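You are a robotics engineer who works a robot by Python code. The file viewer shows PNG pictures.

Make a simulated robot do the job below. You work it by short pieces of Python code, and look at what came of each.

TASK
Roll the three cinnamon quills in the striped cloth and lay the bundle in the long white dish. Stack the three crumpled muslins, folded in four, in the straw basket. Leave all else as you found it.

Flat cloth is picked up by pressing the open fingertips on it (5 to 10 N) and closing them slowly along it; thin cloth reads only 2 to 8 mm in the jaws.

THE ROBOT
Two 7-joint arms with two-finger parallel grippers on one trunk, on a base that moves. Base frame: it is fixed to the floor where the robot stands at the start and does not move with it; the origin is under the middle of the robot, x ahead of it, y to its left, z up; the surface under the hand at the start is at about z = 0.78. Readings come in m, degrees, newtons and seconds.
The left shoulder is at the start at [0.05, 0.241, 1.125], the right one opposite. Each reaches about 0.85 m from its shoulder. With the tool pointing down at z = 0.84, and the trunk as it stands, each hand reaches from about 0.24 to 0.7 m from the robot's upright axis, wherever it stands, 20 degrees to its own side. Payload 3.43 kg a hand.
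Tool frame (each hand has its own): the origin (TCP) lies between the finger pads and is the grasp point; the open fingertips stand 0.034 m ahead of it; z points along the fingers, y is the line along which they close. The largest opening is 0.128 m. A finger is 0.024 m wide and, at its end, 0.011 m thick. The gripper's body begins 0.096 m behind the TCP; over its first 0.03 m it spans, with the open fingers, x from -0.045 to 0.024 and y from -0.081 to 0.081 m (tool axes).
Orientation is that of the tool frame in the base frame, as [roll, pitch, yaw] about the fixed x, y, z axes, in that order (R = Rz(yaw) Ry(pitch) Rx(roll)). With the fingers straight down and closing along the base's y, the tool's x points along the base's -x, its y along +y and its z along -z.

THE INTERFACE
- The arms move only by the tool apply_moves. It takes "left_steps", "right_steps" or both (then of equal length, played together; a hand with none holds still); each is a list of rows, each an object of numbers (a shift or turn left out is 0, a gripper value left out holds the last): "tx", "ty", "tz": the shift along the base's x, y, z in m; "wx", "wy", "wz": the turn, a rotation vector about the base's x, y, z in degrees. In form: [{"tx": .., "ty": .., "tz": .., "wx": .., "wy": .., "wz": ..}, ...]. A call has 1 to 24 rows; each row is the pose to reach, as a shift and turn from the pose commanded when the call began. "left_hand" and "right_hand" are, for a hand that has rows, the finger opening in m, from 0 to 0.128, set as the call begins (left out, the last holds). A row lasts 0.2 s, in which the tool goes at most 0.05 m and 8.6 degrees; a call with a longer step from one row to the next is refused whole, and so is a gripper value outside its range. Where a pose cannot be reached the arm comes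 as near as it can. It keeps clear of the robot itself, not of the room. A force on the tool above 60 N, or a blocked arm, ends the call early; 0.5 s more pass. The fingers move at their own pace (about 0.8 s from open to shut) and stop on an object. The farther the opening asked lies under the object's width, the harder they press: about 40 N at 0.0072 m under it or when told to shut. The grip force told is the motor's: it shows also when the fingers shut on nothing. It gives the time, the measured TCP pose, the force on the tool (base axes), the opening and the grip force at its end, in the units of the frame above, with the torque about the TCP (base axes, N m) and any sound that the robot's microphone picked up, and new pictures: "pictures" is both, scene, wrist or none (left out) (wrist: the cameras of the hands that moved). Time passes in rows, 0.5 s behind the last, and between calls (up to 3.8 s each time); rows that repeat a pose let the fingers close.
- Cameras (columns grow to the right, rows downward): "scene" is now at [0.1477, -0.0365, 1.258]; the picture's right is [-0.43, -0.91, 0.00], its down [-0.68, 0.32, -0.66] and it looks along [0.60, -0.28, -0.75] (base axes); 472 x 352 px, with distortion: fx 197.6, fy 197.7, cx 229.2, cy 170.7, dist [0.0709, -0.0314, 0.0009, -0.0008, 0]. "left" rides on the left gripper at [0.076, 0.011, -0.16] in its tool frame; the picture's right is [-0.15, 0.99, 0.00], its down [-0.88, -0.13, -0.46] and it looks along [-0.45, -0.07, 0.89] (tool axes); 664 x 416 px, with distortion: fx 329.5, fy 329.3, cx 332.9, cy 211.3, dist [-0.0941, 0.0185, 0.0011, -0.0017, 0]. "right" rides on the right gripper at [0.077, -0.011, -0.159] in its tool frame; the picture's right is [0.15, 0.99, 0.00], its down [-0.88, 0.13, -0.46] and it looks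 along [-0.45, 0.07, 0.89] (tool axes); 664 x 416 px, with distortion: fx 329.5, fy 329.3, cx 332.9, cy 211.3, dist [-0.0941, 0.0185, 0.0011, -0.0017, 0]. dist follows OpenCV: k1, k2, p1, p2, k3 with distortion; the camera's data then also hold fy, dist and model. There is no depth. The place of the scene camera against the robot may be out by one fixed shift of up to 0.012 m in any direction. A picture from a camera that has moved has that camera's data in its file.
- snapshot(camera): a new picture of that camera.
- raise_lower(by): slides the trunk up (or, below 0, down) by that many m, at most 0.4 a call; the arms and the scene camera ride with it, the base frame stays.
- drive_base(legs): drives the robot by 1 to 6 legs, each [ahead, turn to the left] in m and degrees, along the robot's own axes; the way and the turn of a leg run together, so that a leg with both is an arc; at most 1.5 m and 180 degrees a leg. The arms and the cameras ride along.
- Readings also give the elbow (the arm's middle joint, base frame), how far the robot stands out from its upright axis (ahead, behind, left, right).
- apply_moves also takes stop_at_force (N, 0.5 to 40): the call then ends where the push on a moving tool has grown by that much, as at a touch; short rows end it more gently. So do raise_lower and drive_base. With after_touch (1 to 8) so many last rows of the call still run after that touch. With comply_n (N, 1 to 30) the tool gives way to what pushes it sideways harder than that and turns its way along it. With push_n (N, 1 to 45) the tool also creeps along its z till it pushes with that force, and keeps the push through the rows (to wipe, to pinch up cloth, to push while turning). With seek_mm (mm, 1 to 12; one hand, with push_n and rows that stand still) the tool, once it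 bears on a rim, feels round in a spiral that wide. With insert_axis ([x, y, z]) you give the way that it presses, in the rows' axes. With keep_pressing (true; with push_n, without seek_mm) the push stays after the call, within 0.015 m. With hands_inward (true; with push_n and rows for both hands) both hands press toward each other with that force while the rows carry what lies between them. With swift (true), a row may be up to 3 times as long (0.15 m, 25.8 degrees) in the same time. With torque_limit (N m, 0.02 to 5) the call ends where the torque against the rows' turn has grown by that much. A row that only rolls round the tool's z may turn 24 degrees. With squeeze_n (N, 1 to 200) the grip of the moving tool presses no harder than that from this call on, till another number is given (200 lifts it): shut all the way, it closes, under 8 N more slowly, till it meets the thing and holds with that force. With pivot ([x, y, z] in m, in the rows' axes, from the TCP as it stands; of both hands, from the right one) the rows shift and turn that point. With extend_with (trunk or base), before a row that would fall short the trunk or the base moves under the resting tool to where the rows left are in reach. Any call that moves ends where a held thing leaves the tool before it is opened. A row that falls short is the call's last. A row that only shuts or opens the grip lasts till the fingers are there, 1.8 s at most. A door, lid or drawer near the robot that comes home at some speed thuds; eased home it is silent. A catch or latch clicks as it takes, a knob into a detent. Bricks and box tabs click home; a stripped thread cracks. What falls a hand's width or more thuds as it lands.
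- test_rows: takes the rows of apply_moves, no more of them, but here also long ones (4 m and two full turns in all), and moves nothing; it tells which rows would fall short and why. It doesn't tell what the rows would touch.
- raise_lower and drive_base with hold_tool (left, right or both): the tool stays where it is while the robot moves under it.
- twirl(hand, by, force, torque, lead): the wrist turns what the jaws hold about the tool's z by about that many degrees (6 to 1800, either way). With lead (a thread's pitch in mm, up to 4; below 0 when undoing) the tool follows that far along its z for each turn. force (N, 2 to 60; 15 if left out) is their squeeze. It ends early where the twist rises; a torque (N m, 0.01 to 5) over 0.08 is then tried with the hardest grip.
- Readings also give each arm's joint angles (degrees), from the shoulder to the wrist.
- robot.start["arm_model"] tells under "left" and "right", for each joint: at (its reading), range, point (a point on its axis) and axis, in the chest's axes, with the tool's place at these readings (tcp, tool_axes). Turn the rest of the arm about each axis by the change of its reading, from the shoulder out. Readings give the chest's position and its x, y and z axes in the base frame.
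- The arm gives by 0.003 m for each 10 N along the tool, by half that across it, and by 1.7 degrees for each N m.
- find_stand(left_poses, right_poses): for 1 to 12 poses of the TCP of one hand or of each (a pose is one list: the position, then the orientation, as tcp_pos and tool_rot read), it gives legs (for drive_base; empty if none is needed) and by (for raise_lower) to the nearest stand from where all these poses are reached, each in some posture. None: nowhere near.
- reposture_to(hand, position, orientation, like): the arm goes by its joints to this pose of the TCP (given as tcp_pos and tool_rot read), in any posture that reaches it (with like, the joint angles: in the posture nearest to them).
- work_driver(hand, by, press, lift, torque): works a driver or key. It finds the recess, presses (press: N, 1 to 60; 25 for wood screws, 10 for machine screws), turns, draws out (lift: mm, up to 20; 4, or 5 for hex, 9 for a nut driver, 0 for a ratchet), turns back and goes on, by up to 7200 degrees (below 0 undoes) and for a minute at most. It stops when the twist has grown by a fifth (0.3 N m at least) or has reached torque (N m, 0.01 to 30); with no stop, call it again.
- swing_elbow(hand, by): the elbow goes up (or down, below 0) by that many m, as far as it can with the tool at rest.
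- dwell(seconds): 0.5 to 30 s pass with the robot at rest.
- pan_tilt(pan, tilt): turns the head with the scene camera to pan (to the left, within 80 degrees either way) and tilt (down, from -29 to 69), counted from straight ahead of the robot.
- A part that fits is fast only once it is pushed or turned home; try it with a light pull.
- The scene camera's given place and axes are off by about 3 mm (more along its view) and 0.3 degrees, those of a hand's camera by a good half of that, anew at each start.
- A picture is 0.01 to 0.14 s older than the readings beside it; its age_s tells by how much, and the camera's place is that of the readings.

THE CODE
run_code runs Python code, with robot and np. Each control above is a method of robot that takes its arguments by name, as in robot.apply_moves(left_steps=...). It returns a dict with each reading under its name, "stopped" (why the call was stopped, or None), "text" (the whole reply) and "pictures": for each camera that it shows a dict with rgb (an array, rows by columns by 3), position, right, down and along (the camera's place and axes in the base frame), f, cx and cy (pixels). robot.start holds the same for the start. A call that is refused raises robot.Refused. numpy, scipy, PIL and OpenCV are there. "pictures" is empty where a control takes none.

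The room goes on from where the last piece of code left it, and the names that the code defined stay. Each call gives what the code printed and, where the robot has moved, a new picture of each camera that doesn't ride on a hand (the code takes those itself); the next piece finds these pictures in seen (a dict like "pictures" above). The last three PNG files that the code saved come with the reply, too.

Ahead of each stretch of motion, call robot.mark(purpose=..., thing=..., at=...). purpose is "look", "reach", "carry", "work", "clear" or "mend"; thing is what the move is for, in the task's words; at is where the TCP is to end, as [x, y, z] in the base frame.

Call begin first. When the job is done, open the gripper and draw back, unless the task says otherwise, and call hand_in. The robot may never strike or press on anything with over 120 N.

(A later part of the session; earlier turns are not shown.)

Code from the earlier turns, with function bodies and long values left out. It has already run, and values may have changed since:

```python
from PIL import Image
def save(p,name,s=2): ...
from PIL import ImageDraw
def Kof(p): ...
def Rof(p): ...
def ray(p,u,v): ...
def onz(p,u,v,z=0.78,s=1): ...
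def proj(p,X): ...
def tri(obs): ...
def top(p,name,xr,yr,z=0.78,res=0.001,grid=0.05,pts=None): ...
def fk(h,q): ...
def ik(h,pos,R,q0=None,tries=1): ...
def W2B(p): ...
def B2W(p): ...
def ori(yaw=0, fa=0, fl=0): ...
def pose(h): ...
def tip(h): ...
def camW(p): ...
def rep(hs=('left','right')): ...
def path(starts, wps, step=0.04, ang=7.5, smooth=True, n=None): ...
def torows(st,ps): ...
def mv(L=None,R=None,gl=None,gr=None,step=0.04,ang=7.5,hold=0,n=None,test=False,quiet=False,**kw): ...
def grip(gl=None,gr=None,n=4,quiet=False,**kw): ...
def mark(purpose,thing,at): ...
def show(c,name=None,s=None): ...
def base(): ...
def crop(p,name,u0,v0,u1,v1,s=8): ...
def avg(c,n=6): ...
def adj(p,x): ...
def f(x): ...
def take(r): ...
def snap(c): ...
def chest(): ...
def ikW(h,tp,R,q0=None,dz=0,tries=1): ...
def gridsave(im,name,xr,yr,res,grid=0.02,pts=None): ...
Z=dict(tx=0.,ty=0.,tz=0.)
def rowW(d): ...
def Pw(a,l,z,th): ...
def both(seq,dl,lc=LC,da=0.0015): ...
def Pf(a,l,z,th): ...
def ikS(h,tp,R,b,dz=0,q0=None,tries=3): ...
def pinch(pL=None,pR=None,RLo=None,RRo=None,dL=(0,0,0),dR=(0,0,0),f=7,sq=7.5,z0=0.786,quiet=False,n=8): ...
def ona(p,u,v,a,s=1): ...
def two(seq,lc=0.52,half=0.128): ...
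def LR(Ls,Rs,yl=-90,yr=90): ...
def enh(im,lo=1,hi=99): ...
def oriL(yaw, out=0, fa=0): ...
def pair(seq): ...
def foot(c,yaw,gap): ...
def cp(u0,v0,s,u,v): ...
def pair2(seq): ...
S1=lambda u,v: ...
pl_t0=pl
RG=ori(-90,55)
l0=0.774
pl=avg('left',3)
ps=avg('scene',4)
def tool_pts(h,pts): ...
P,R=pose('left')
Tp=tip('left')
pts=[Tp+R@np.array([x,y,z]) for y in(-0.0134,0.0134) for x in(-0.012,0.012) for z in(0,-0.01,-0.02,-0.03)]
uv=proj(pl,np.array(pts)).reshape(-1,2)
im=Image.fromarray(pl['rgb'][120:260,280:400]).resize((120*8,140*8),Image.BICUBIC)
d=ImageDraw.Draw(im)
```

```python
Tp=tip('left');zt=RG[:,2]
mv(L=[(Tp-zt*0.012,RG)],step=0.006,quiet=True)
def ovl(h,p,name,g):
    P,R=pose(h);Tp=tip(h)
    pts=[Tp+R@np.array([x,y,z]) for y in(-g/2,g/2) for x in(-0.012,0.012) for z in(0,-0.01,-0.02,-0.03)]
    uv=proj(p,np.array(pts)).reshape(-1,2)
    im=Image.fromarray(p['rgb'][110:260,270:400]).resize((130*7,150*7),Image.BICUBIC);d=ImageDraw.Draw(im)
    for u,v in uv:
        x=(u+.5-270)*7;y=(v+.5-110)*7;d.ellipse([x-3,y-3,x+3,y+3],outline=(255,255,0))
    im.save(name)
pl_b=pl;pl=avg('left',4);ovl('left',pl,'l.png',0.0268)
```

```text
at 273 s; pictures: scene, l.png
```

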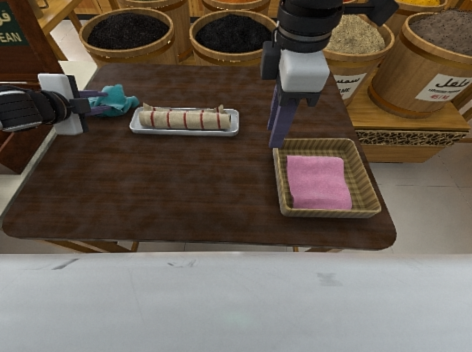

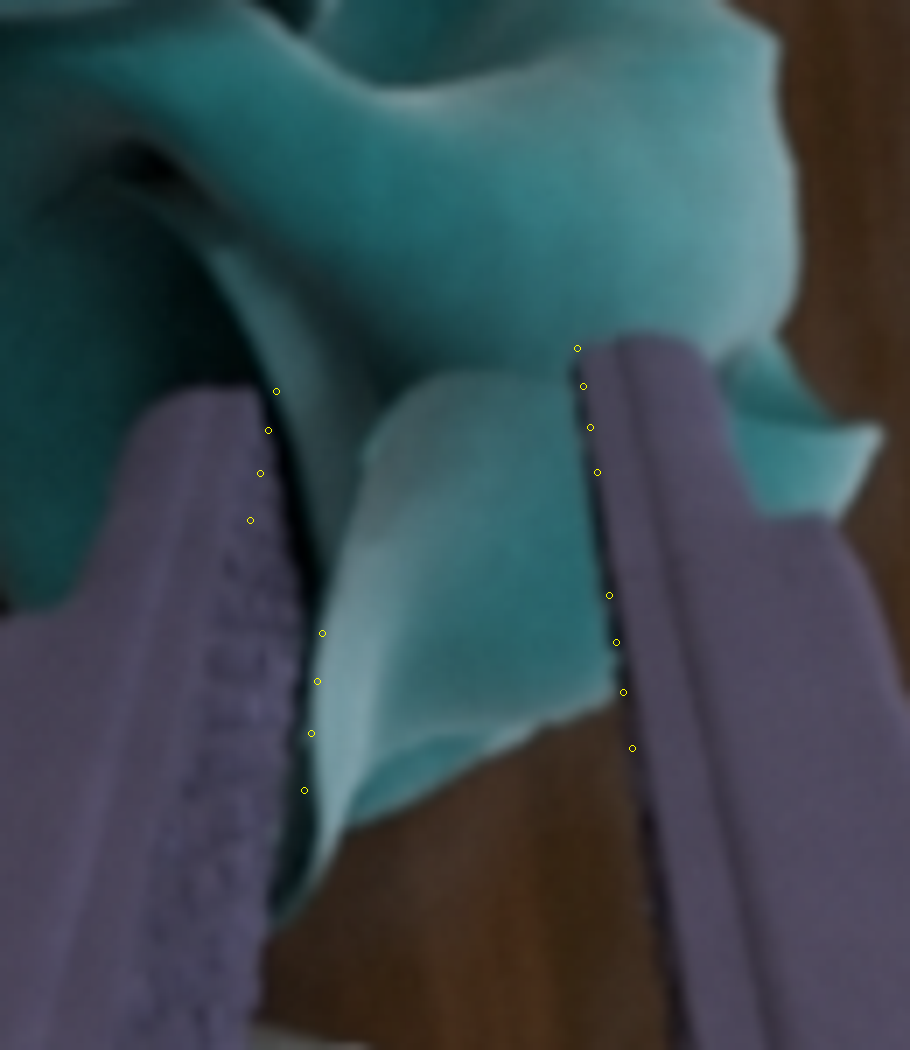

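```python
ps=avg('scene',6);crop(ps,'s.png',80,80,140,125,16)
P,R=pose('left');Tp=tip('left')
X=tri([(pl,*cp(270,110,7,365,455),1),(pl_b,*cp(280,120,8,303,490),1)]);print(X,R.T@(X[0]-Tp))
def toolray(p,u,v,zs):
    o=R.T@(np.array(p['position'])-Tp);d=R.T@ray(p,u,v)
    return [(o+d*(z-o[2])/d[2]).round(4) for z in zs]
print(toolray(pl,*cp(270,110,7,365,455),[0.01,0,-0.01,-0.02]))
print(toolray(pl,*cp(270,110,7,325,620),[0.01,0,-0.01,-0.02]))
print(toolray(pl,*cp(270,110,7,280,430),[0.01,0,-0.01,-0.02]))
print(proj(ps,np.array([Tp+R@np.array([x,y,0]) for y in(-0.0134,0.0134) for x in(-0.012,0.012)])).reshape(-1,2)*16-np.array([80,80])*16+8)
```

```text
(array([0.31442662, 0.8161756 , 0.89112998]), [np.float64(0.0006932062993316035), np.float64(0.0006932062993313736)]) [ 0.0411203   0.00209666 -0.09629041]
[array([ 0.0012, -0.0075,  0.01  ]), array([ 0.0049, -0.0066,  0.    ]), array([ 0.0086, -0.0057, -0.01  ]), array([ 0.0122, -0.0047, -0.02  ])]
[array([-0.0152, -0.0141,  0.01  ]), array([-0.0107, -0.0129,  0.    ]), array([-0.0062, -0.0116, -0.01  ]), array([-0.0017, -0.0104, -0.02  ])]
[array([ 0.0048, -0.015 ,  0.01  ]), array([ 0.0083, -0.0137, -0.    ]), array([ 0.0118, -0.0124, -0.01  ]), array([ 0.0153, -0.0111, -0.02  ])]
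[[486.08909209 413.01051121]
 [358.84256183 408.55570688]
 [451.71311558 262.50628222]
 [322.1953775  257.92786527]]
at 273 s; pictures: s.png
```

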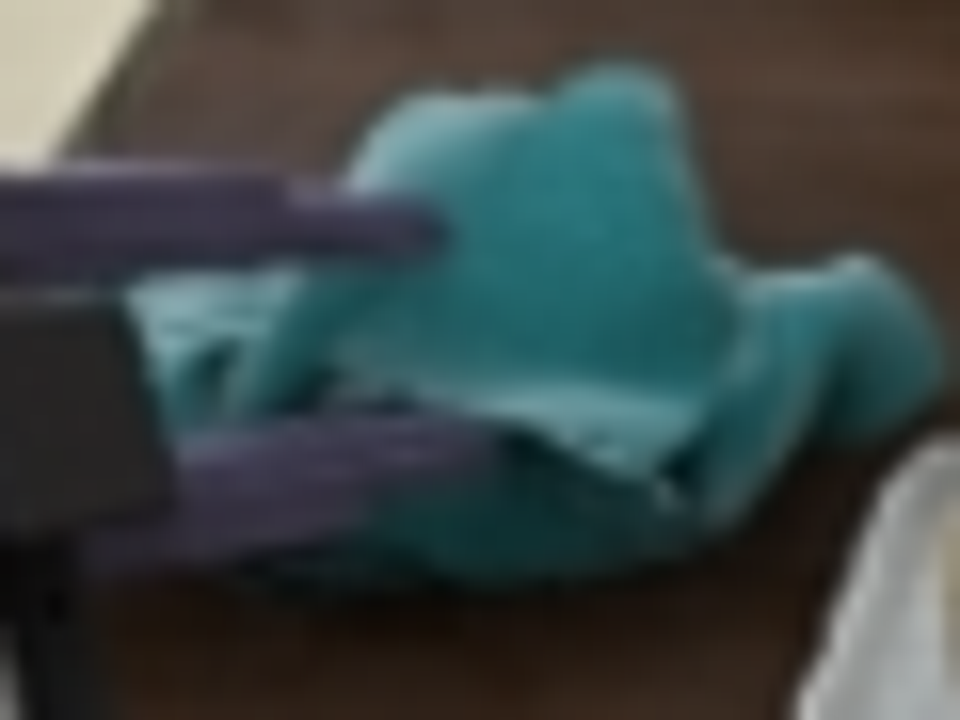

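```python
for q in toolray(pl,*cp(270,110,7,365,455),[0.01,0,-0.005,-0.01,-0.02]):
    print(q,(proj(ps,np.array([Tp+R@q])).reshape(-1,2)*16-np.array([80,80])*16+8).round(0))
for q in toolray(pl,*cp(270,110,7,315,700),[0.01,0,-0.005,-0.01,-0.02]):
    print(q,(proj(ps,np.array([Tp+R@q])).reshape(-1,2)*16-np.array([80,80])*16+8).round(0))
print(Tp)
```

```text
[ 0.0012 -0.0075  0.01  ] [[440. 374.]]
[ 0.0049 -0.0066  0.    ] [[388. 372.]]
[ 0.0067 -0.0061 -0.005 ] [[361. 371.]]
[ 0.0086 -0.0057 -0.01  ] [[334. 371.]]
[ 0.0122 -0.0047 -0.02  ] [[278. 369.]]
[-0.0236 -0.0166  0.01  ] [[580. 428.]]
[-0.0187 -0.0152  0.    ] [[524. 424.]]
[-0.0163 -0.0145 -0.005 ] [[495. 422.]]
[-0.0138 -0.0139 -0.01  ] [[465. 421.]]
[-0.0089 -0.0125 -0.02  ] [[405. 418.]]
[0.39180947 0.77421643 0.83439867]
at 273 s; pictures: none, as the robot has not moved
```

```python
yt=RG[:,1];zt=RG[:,2];Tp=tip('left')
mv(L=[(Tp+yt*0.006,RG),(Tp+yt*0.007+zt*0.012,RG)],step=0.006,quiet=True)
pl=avg('left',3);ovl('left',pl,'l0.png',0.0268)
fr=[0.2,0.5,0.8,1,1,1]
take(robot.apply_moves(left_steps=[rowW(-yt*0.006*k) for k in fr],left_hand=0.0,squeeze_n=20));rep(['left'])
pl=avg('left',3);ovl('left',pl,'l.png',0.002)
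```

```text
t 275.3 stopped: None
left tcp [0.3746 0.7746 0.8481] tip [0.4024 0.7747 0.8286] z [ 0.82  0.   -0.57] y [ 0.57 -0.    0.82] F [ 0.4  0.6 -1.6] gap 0.0021 gf 39.9 q [85.1, 64.9, -111.0, 95.5, 23.0, -28.1, -12.5]
  > left joints allow a turn about the tool's z of: [190.0, -310.0]
at 275 s; pictures: scene, l0.png, l.png
```

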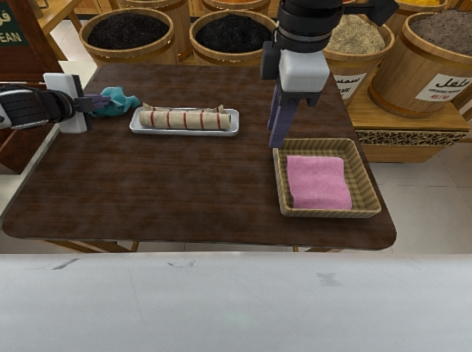

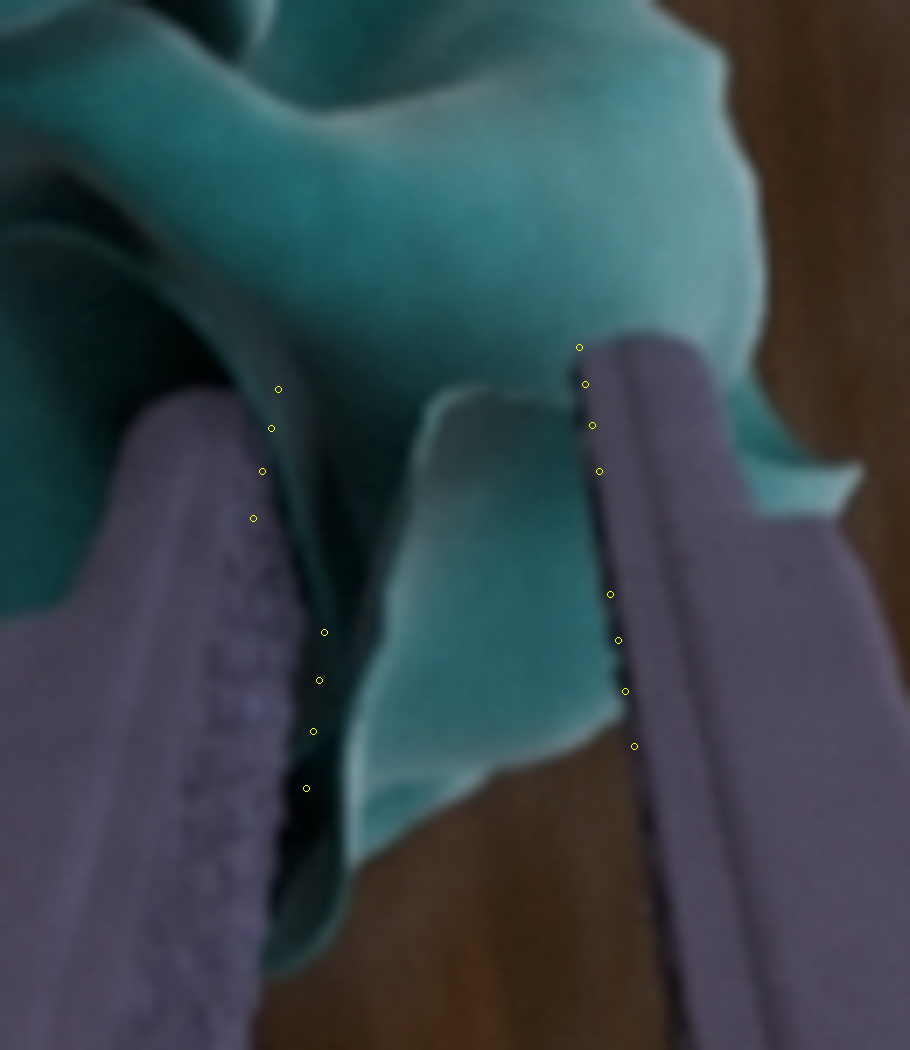

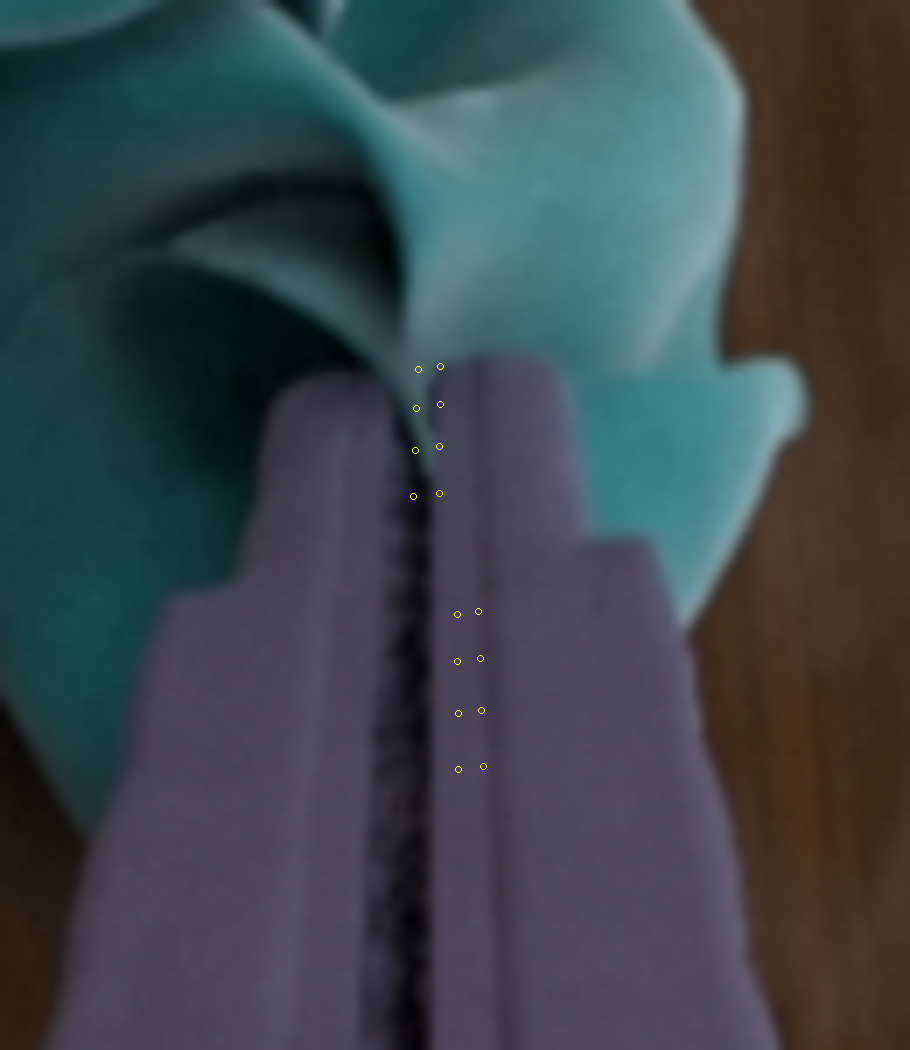

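```python
mark('mend','teal muslin corner: free the lower layers',tip('left'))
xt=RG[:,0];Tp=tip('left')
d=-zt*0.009-xt*0.007
take(robot.apply_moves(left_steps=[Z,Z,rowW(d*0.5),rowW(d)],left_hand=0.016));rep(['left'])
pl=avg('left',4);ovl('left',pl,'l.png',0.016)
ps=avg('scene',6);crop(ps,'s.png',80,80,140,125,16)
```

```text
t 276.8 stopped: None
left tcp [0.3672 0.7665 0.8528] tip [0.3951 0.7667 0.8333] z [ 0.82  0.   -0.57] y [ 0.57 -0.    0.82] F [-0.7  1.5 -2.2] gap 0.0161 gf 0.1 q [85.3, 65.8, -110.6, 98.4, 22.4, -30.3, -12.0]
  > left joints allow a turn about the tool's z of: [190.0, -310.0]
at 277 s; pictures: scene, l.png, s.png
```

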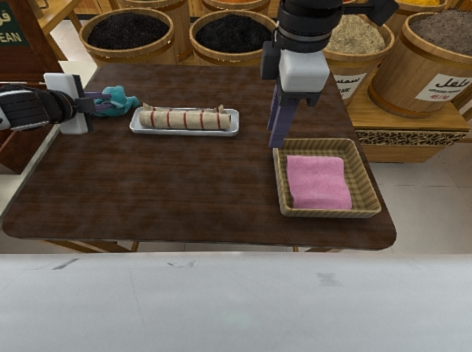

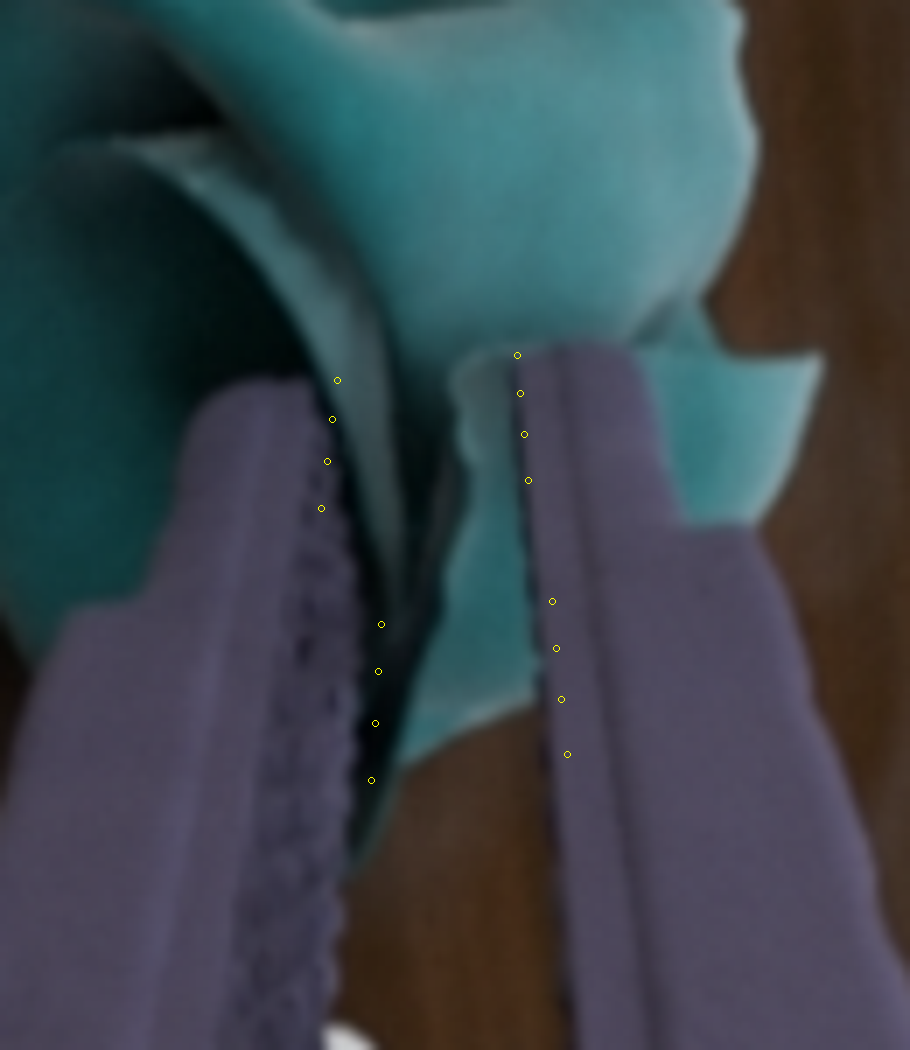

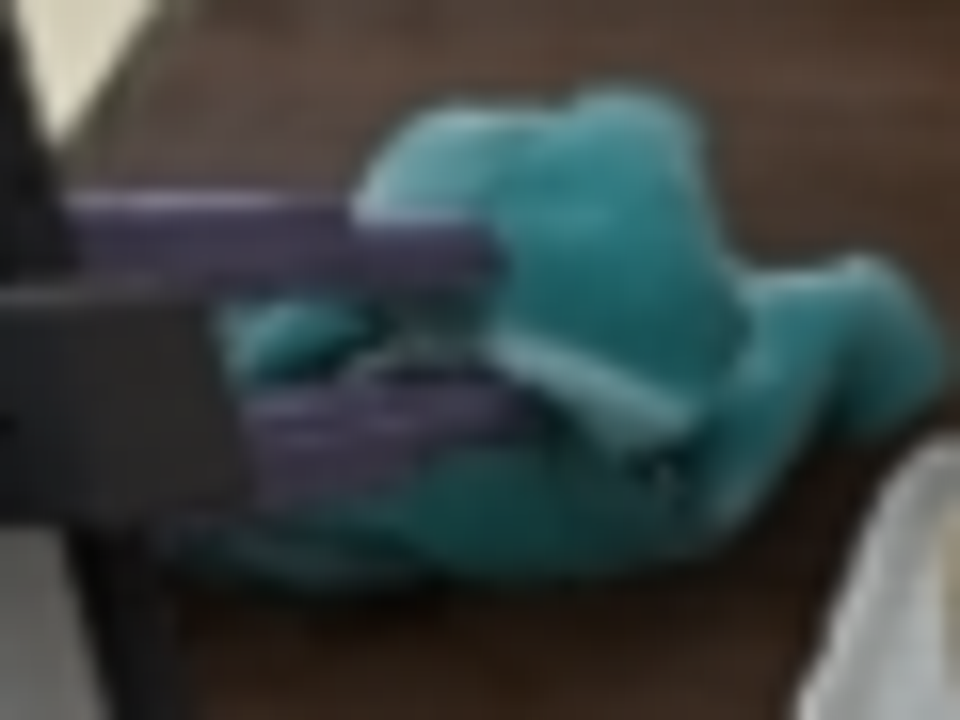

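```python
d1=-zt*0.004+yt*0.012;d2=d1+yt*0.0055+xt*0.002;d3=d2+zt*0.008;d4=d2+zt*0.016
take(robot.apply_moves(left_steps=[rowW(-zt*0.004),rowW(-zt*0.004+yt*0.006),rowW(d1),rowW(d2),rowW(d3),rowW(d4)],left_hand=0.040));rep(['left'])
pl=avg('left',4);ovl('left',pl,'l.png',0.04)
ps=avg('scene',6);crop(ps,'s.png',80,80,140,125,16)
```

```text
t 278.4 stopped: None
left tcp [0.3868 0.7696 0.86  ] tip [0.4147 0.7697 0.8405] z [ 0.82  0.   -0.57] y [ 0.57 -0.    0.82] F [-0.7  1.1 -0.1] gap 0.04 gf 0.1 q [86.9, 63.2, -110.9, 94.2, 27.0, -28.8, -15.4]
  > left joints allow a turn about the tool's z of: [190.0, -310.0]
at 278 s; pictures: scene, l.png, s.png
```

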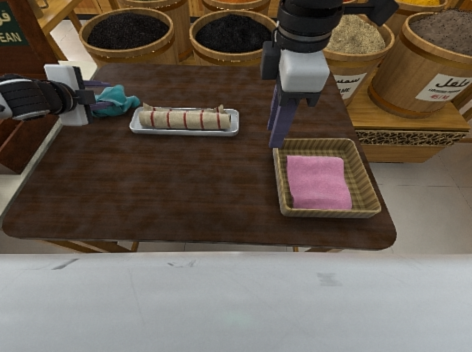

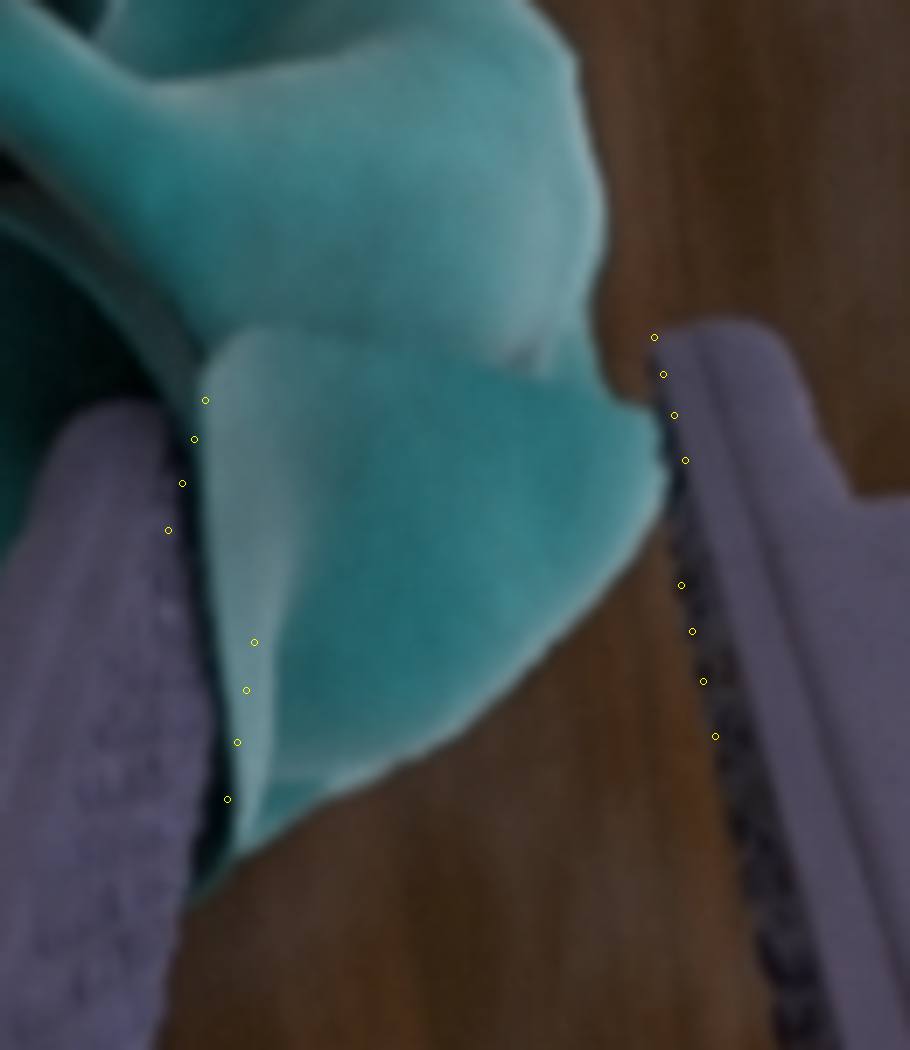

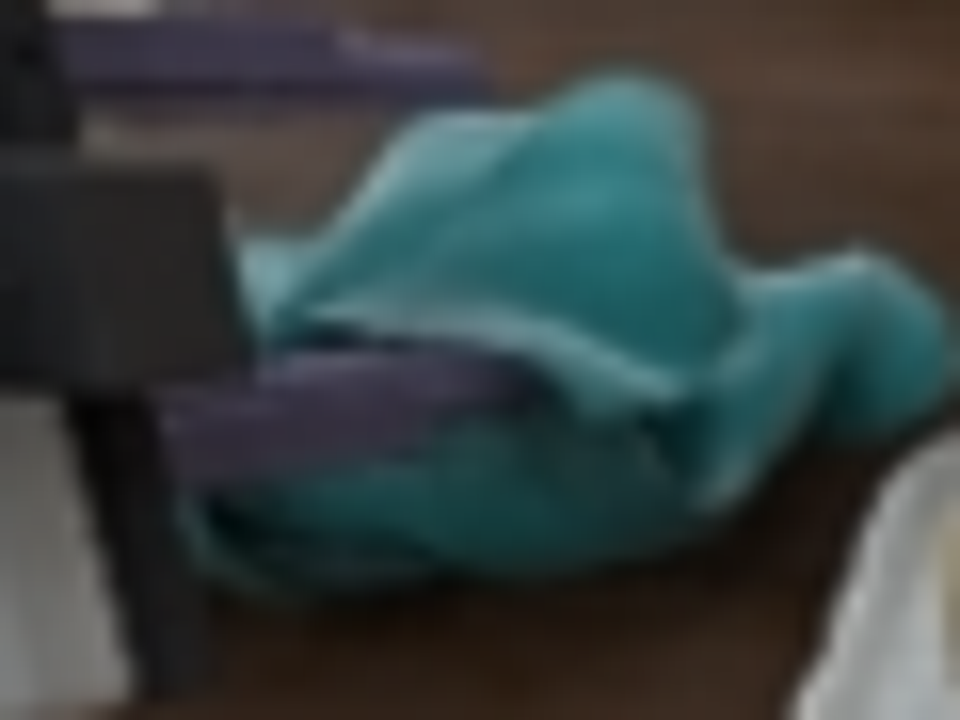

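```python
fr=[0.3,0.6,1,1,1,1]
take(robot.apply_moves(left_steps=[rowW(-zt*0.001*k) for k in fr],left_hand=0.0,squeeze_n=20));rep(['left'])
pl=avg('left',3);ovl('left',pl,'l.png',0.002)
```

```text
t 281.3 stopped: None
left tcp [0.3859 0.769  0.8607] tip [0.4138 0.7691 0.8412] z [ 0.82  0.   -0.57] y [ 0.57 -0.    0.82] F [-0.3  0.9 -0.8] gap 0.0024 gf 20.4 q [86.9, 63.3, -110.8, 94.5, 27.0, -29.0, -15.4]
  > left joints allow a turn about the tool's z of: [190.0, -310.0]
at 281 s; pictures: scene, l.png
```

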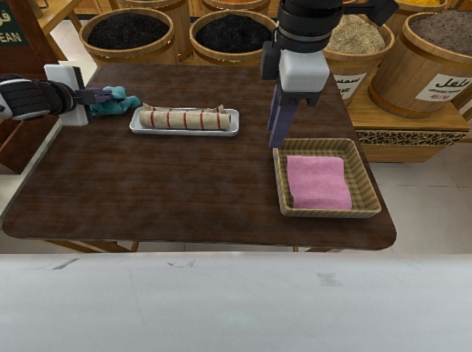

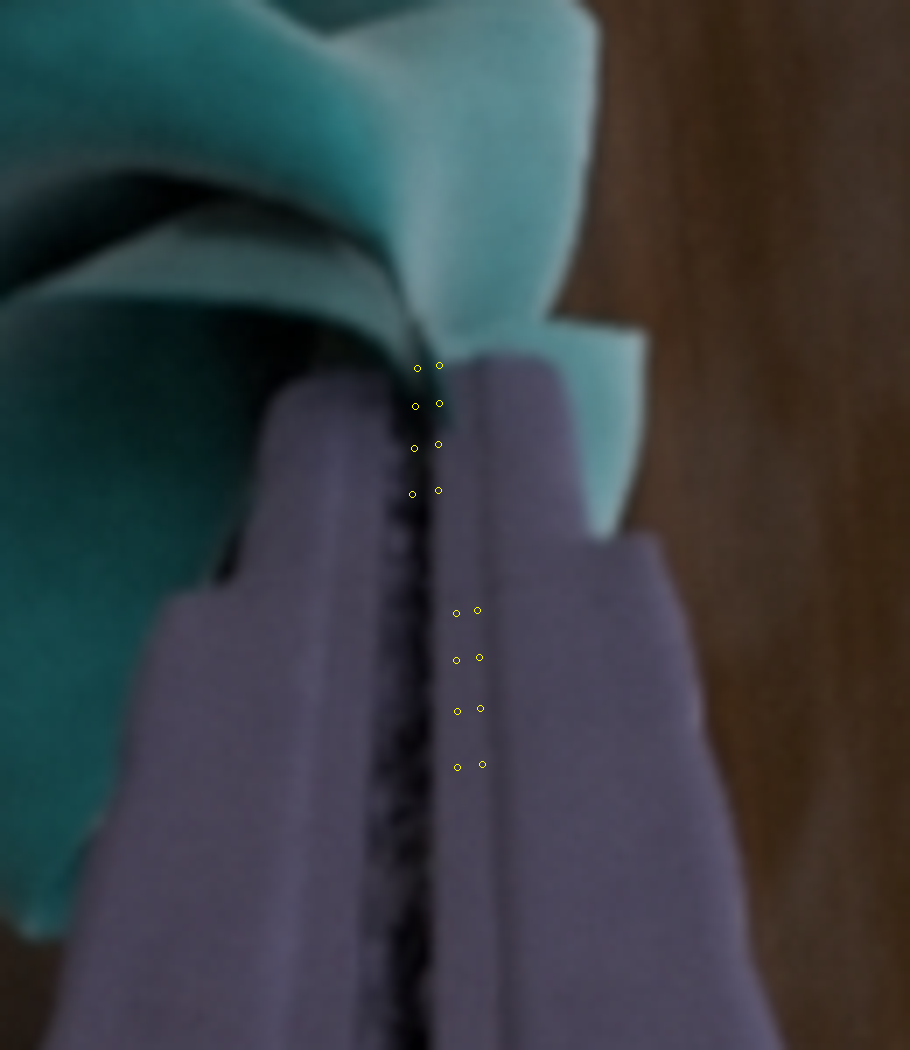

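```python
L=[([0.40,0.785,0.95],ori(-90,50)),([0.33,0.79,1.08],ori(-90,40)),([0.22,0.74,1.17],ori(-90,30)),([0.17,0.60,1.20],ori(-90,25))]
t=mv(L=L,test=True)
if 'every row' in t['text']:
    mark('carry','teal muslin to the free middle of the table',[0.17,0.60,1.20])
    mv(L=L[:3],step=0.035)
    ps=avg('scene',3);save(ps,'s.png',2);pl=avg('left',2);save(pl,'l.png',2)
```

```text
16 rows every row is in reach
t 284.4 stopped: None
left tcp [0.2033 0.7403 1.2005] tip [0.2201 0.7402 1.171 ] z [ 0.5  -0.   -0.87] y [0.87 0.   0.5 ] F [ 1.4  1.9 -0.9] gap 0.0024 gf 20.8 q [144.4, 65.3, -104.0, 101.4, 102.7, -95.7, -56.0]
  > left joints allow a turn about the tool's z of: [110.0, -230.0]
at 287 s; pictures: scene, s.png, l.png
```

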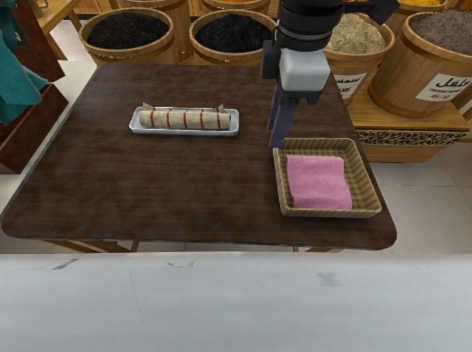

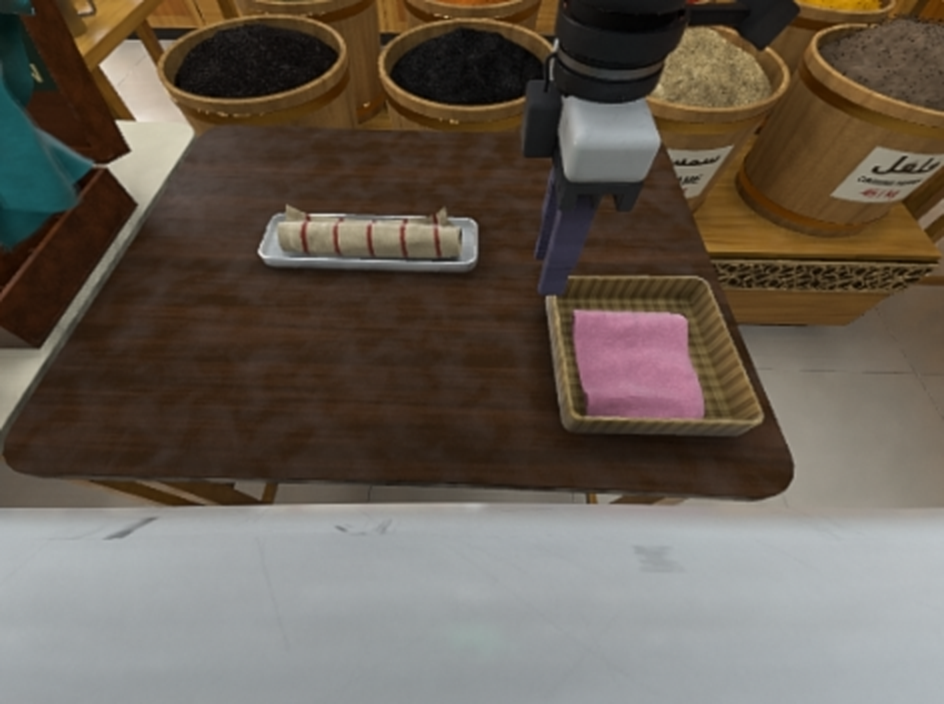

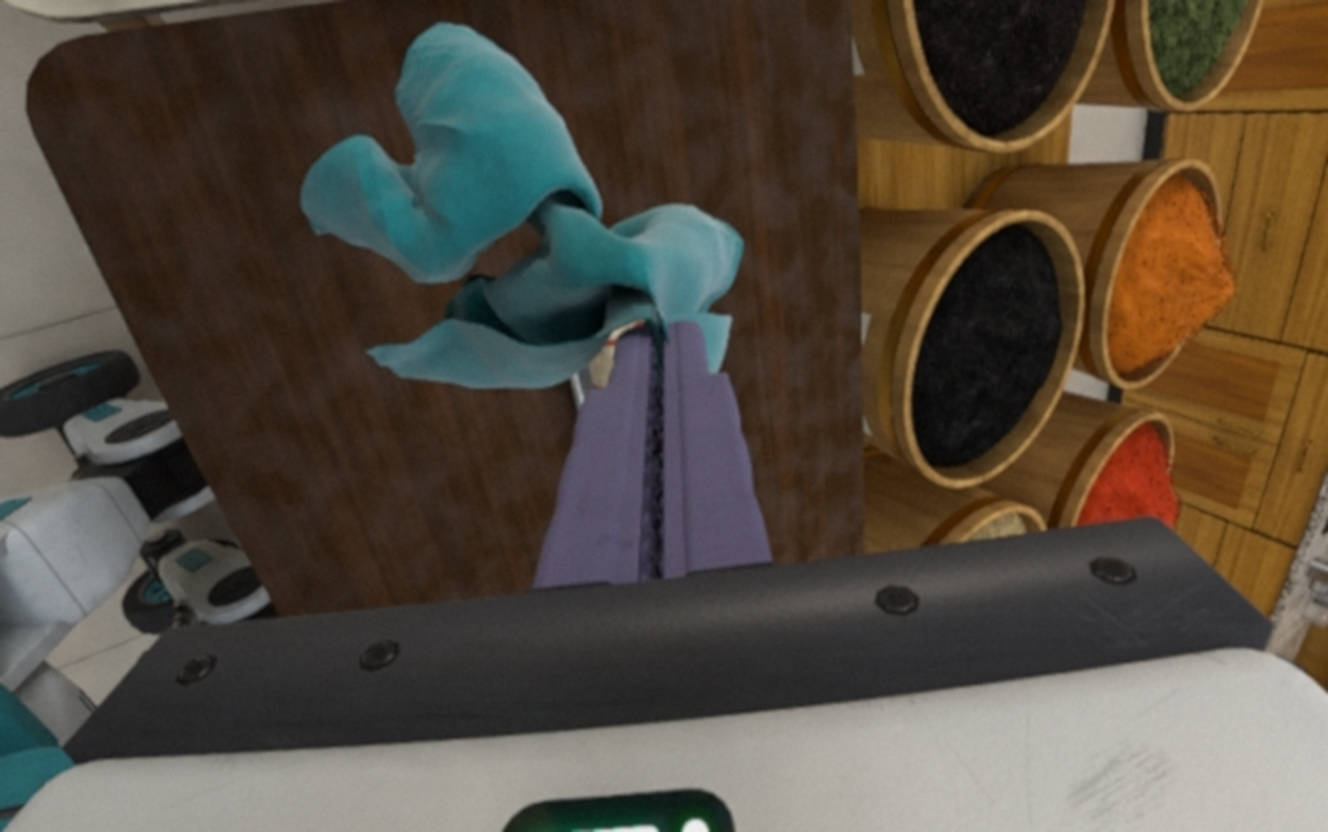

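```python
mv(L=[([0.22,0.62,1.13],ori(-90,25)),([0.22,0.52,1.07],ori(-90,20))],step=0.035)
ps=avg('scene',3);save(ps,'s.png',2);pl=avg('left',2);save(pl,'l.png',2)
```

```text
t 288.8 stopped: None
left tcp [0.2085 0.5192 1.1006] tip [0.2201 0.5193 1.0687] z [ 0.34  0.   -0.94] y [0.94 0.   0.34] F [ 0.5  1.1 -0.3] gap 0.0024 gf 20.3 q [133.3, 35.3, -105.6, 107.5, 107.8, -82.5, -22.9]
  > left joints allow a turn about the tool's z of: [150.0, -210.0]
at 292 s; pictures: scene, s.png, l.png
```

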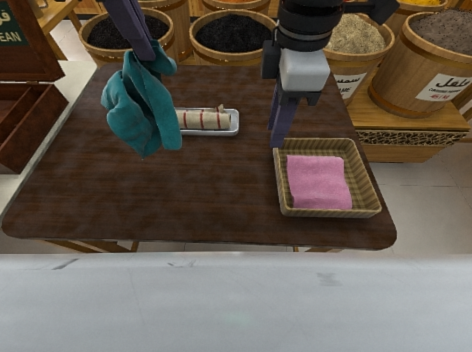

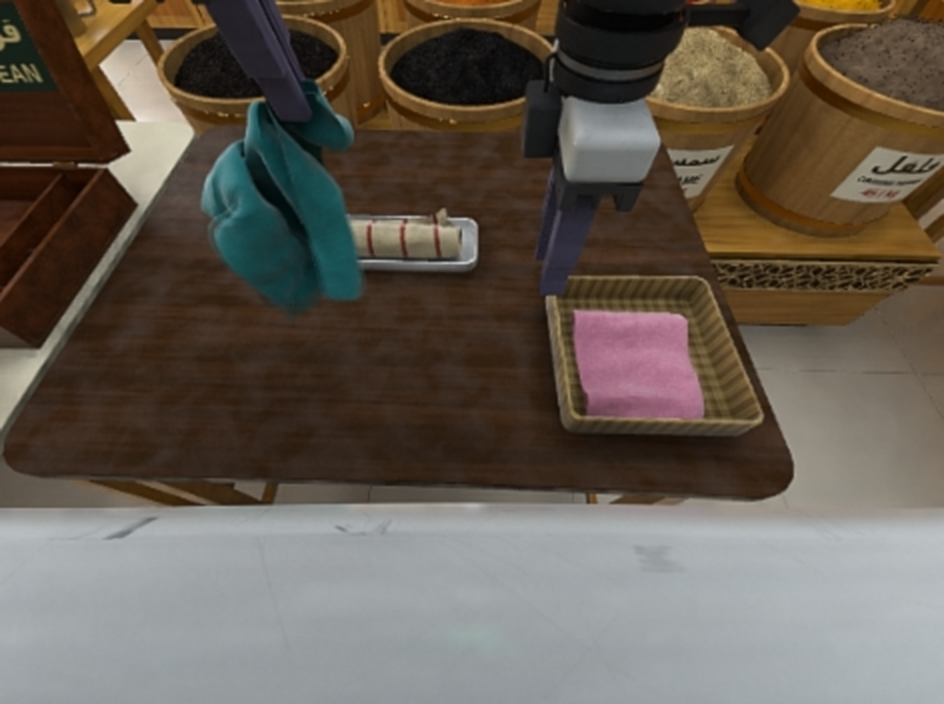

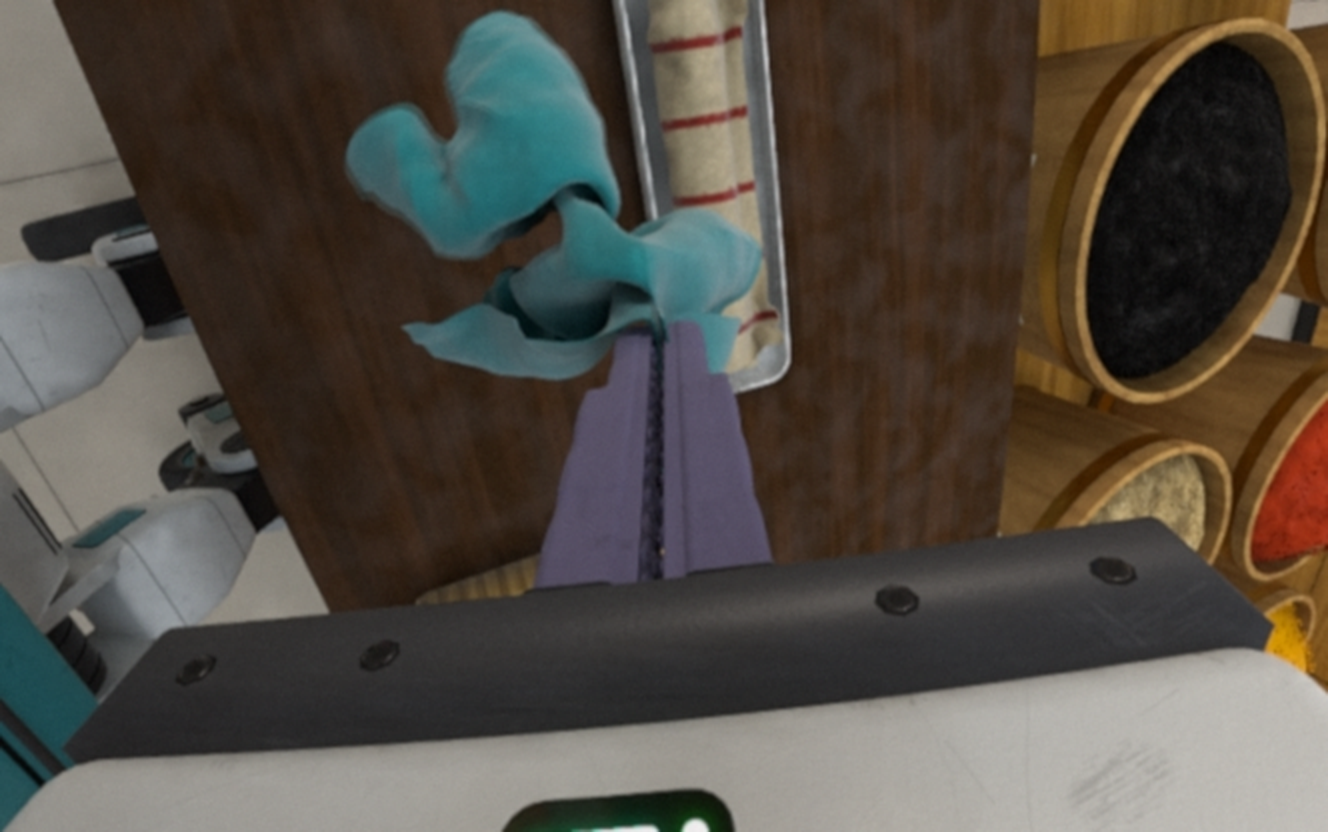

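```python
ps=snap('scene');pl=snap('left');crop(ps,'s.png',90,30,200,170,7);crop(pl,'l.png',160,0,400,210,5)
ps2=snap('scene');crop(ps2,'s2.png',90,30,200,170,7)
```

```text
at 292 s; pictures: s.png, l.png, s2.png
```

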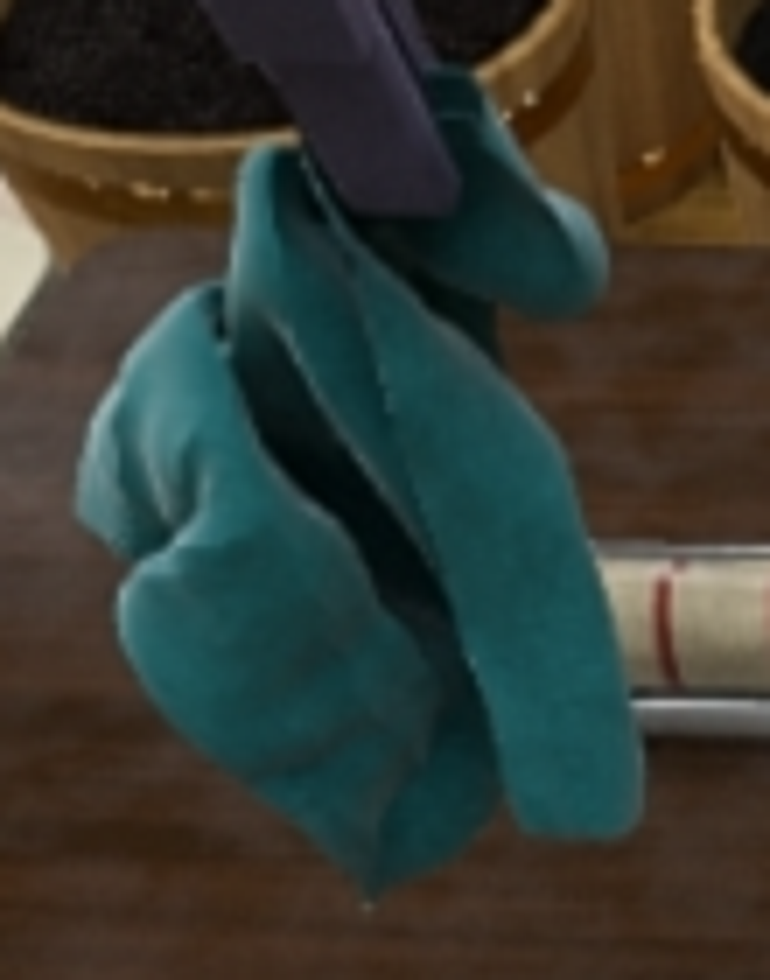

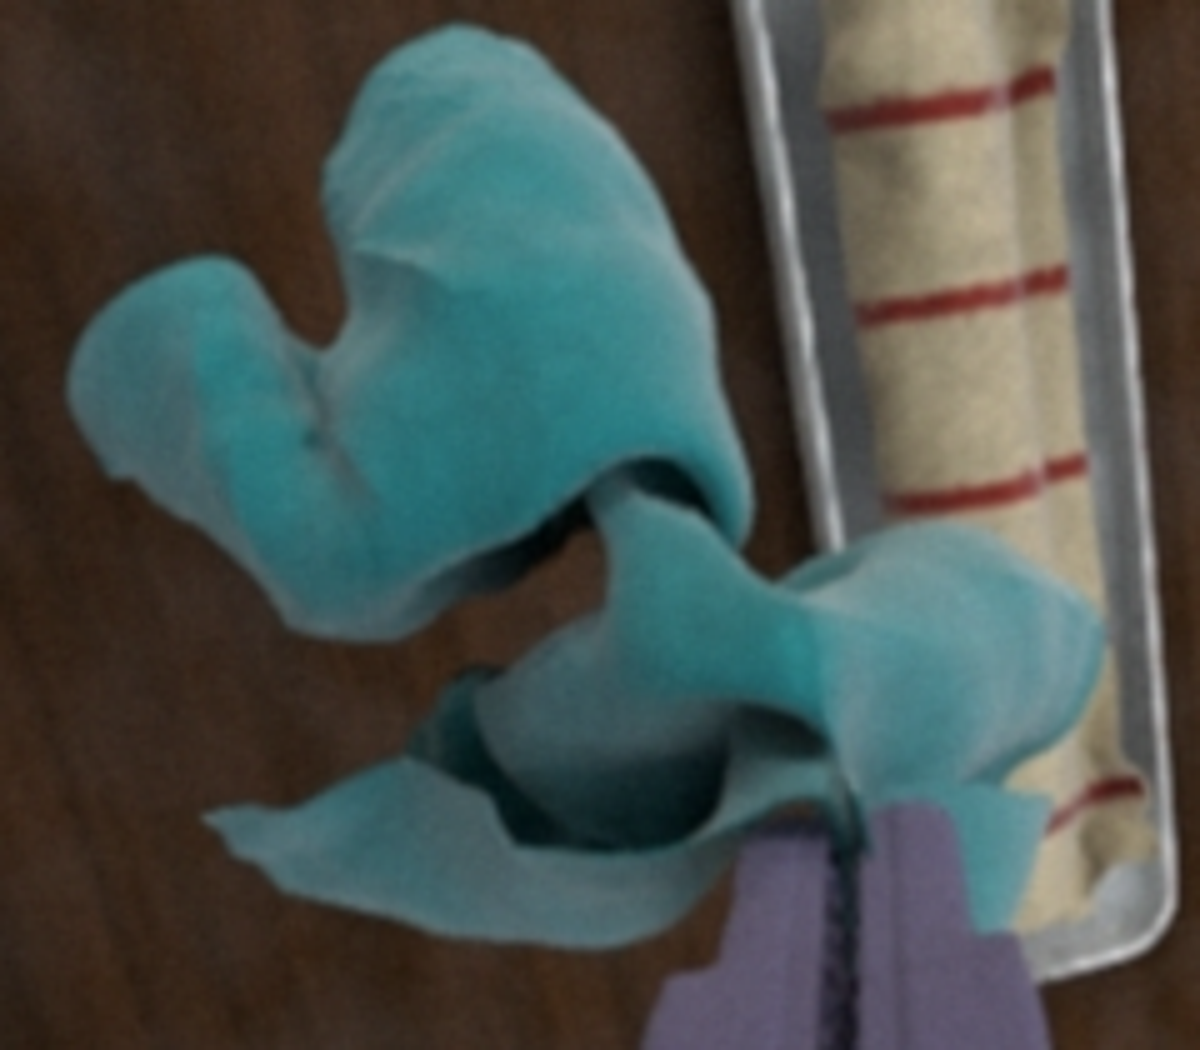

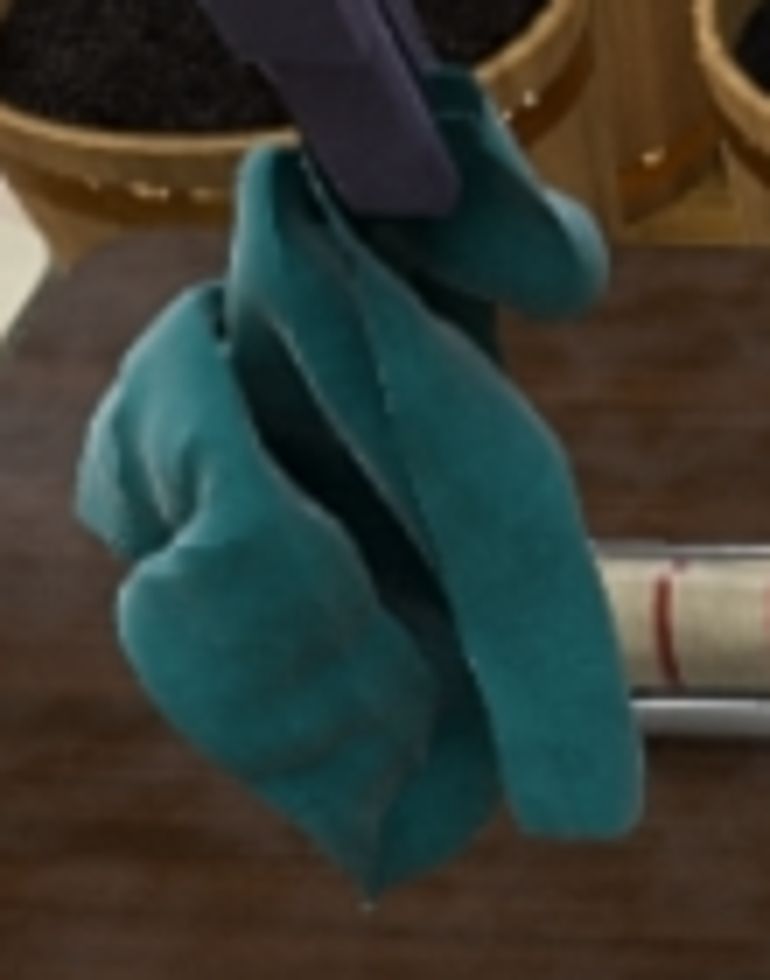

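```python
Sx=lambda u,v:(ps,*cp(90,30,7,u,v),1);Lx=lambda u,v:(pl,*cp(160,0,5,u,v),1)
print('Y',tri([Sx(520,832),Lx(205,820)]))
print('Y2',tri([Sx(630,835),Lx(275,890)]))
print('hem',tri([Sx(450,610),Lx(410,758)]),tri([Sx(400,430),Lx(515,845)]))
print('Z',tri([Sx(368,905),Lx(108,472)]))
print('hem2',tri([Sx(335,520),Lx(290,625)]),tri([Sx(222,300),Lx(640,455)]))
print(tip('left'))
```

```text
Y (array([0.1351037 , 0.51714982, 0.93834439]), [np.float64(0.0004416248016603931), np.float64(0.000441624801660359)])
Y2 (array([0.14416104, 0.49374957, 0.92345339]), [np.float64(0.003515849496387898), np.float64(0.0035158494963880003)])
hem (array([0.17293634, 0.53012803, 0.98376418]), [np.float64(0.0006887709610662338), np.float64(0.000688770961066233)]) (array([0.1816683 , 0.52711474, 1.03219185]), [np.float64(3.8109084050441284e-06), np.float64(3.810908405105628e-06)])
Z (array([0.13531554, 0.57631833, 0.8980458 ]), [np.float64(0.002637300594423652), np.float64(0.0026373005944235824)])
hem2 (array([0.16531054, 0.55305889, 1.01398995]), [np.float64(0.008376670594353411), np.float64(0.008376670594353363)]) (array([0.20879453, 0.57350623, 1.04390527]), [np.float64(0.0027532534620678985), np.float64(0.0027532534620679622)])
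[0.22010189 0.5193465  1.0686505 ]
at 292 s; pictures: none, as the robot has not moved
```

```python
def fr_(z,mx):
    z=np.array(z,float);z/=np.linalg.norm(z);x=-np.array(mx,float);x-=z*(x@z);x/=np.linalg.norm(x);return np.stack([x,np.cross(z,x),z],1)
RY=fr_((0.1,0.92,-0.38),(0.42,0.12,0.88));print(RY)
Yg=np.array([0.155,0.505,1.0])
L=[([0.22,0.52,1.10],ori(-90,20)),([0.22,0.52,1.13],ori(-90,20))]
Rr=[([0.16,0.37,1.0],oriL(90,35,-8)),(Yg-RY[:,2]*0.06,RY)]
t=mv(L=L+[L[-1]],R=Rr+[(Yg+RY[:,2]*0.01,RY)],test=True)
print(ikW('right',Yg,RY))
```

```text
[[-0.4538644  -0.88544627  0.09996002]
 [-0.29758641  0.25635699  0.91963222]
 [-0.83991037  0.38764158 -0.37984809]]
14 rows every row is in reach
(array([ 80.,  39., -85., 120.,  86., -25.,  22.]), np.float64(0.0), array([ 0.07, -0.04,  1.09]))
at 292 s; pictures: scene
```

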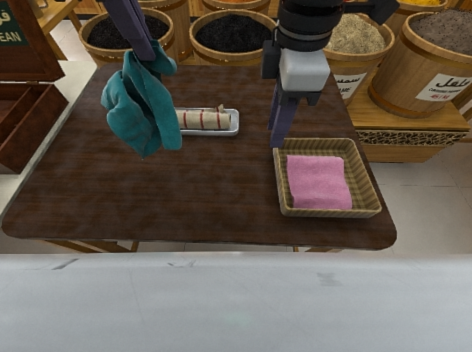

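```python
mark('reach','teal muslin, second corner',Yg)
mv(L=L,R=Rr,gr=0.05)
```

```text
t 294.8 stopped: None
left tcp [0.2085 0.5205 1.1628] tip [0.2202 0.5204 1.1309] z [ 0.34 -0.   -0.94] y [ 0.94 -0.    0.34] F [ 1.7  1.6 -0.5] gap 0.0024 gf 20.4 q [137.5, 33.4, -102.3, 99.0, 113.3, -89.1, -28.8]
right tcp [0.1454 0.419  1.0358] tip [0.1488 0.4503 1.023 ] z [ 0.1   0.92 -0.38] y [-0.89  0.26  0.39] F [-3.9 -0.5 -1.8] gap 0.0501 gf 0.1 q [89.9, 50.5, -90.9, 125.6, 105.8, -22.3, 6.9]
  > left joints allow a turn about the tool's z of: [140.0, -220.0]
  > right joints allow a turn about the tool's z of: [210.0, -180.0]
at 295 s; pictures: scene
```

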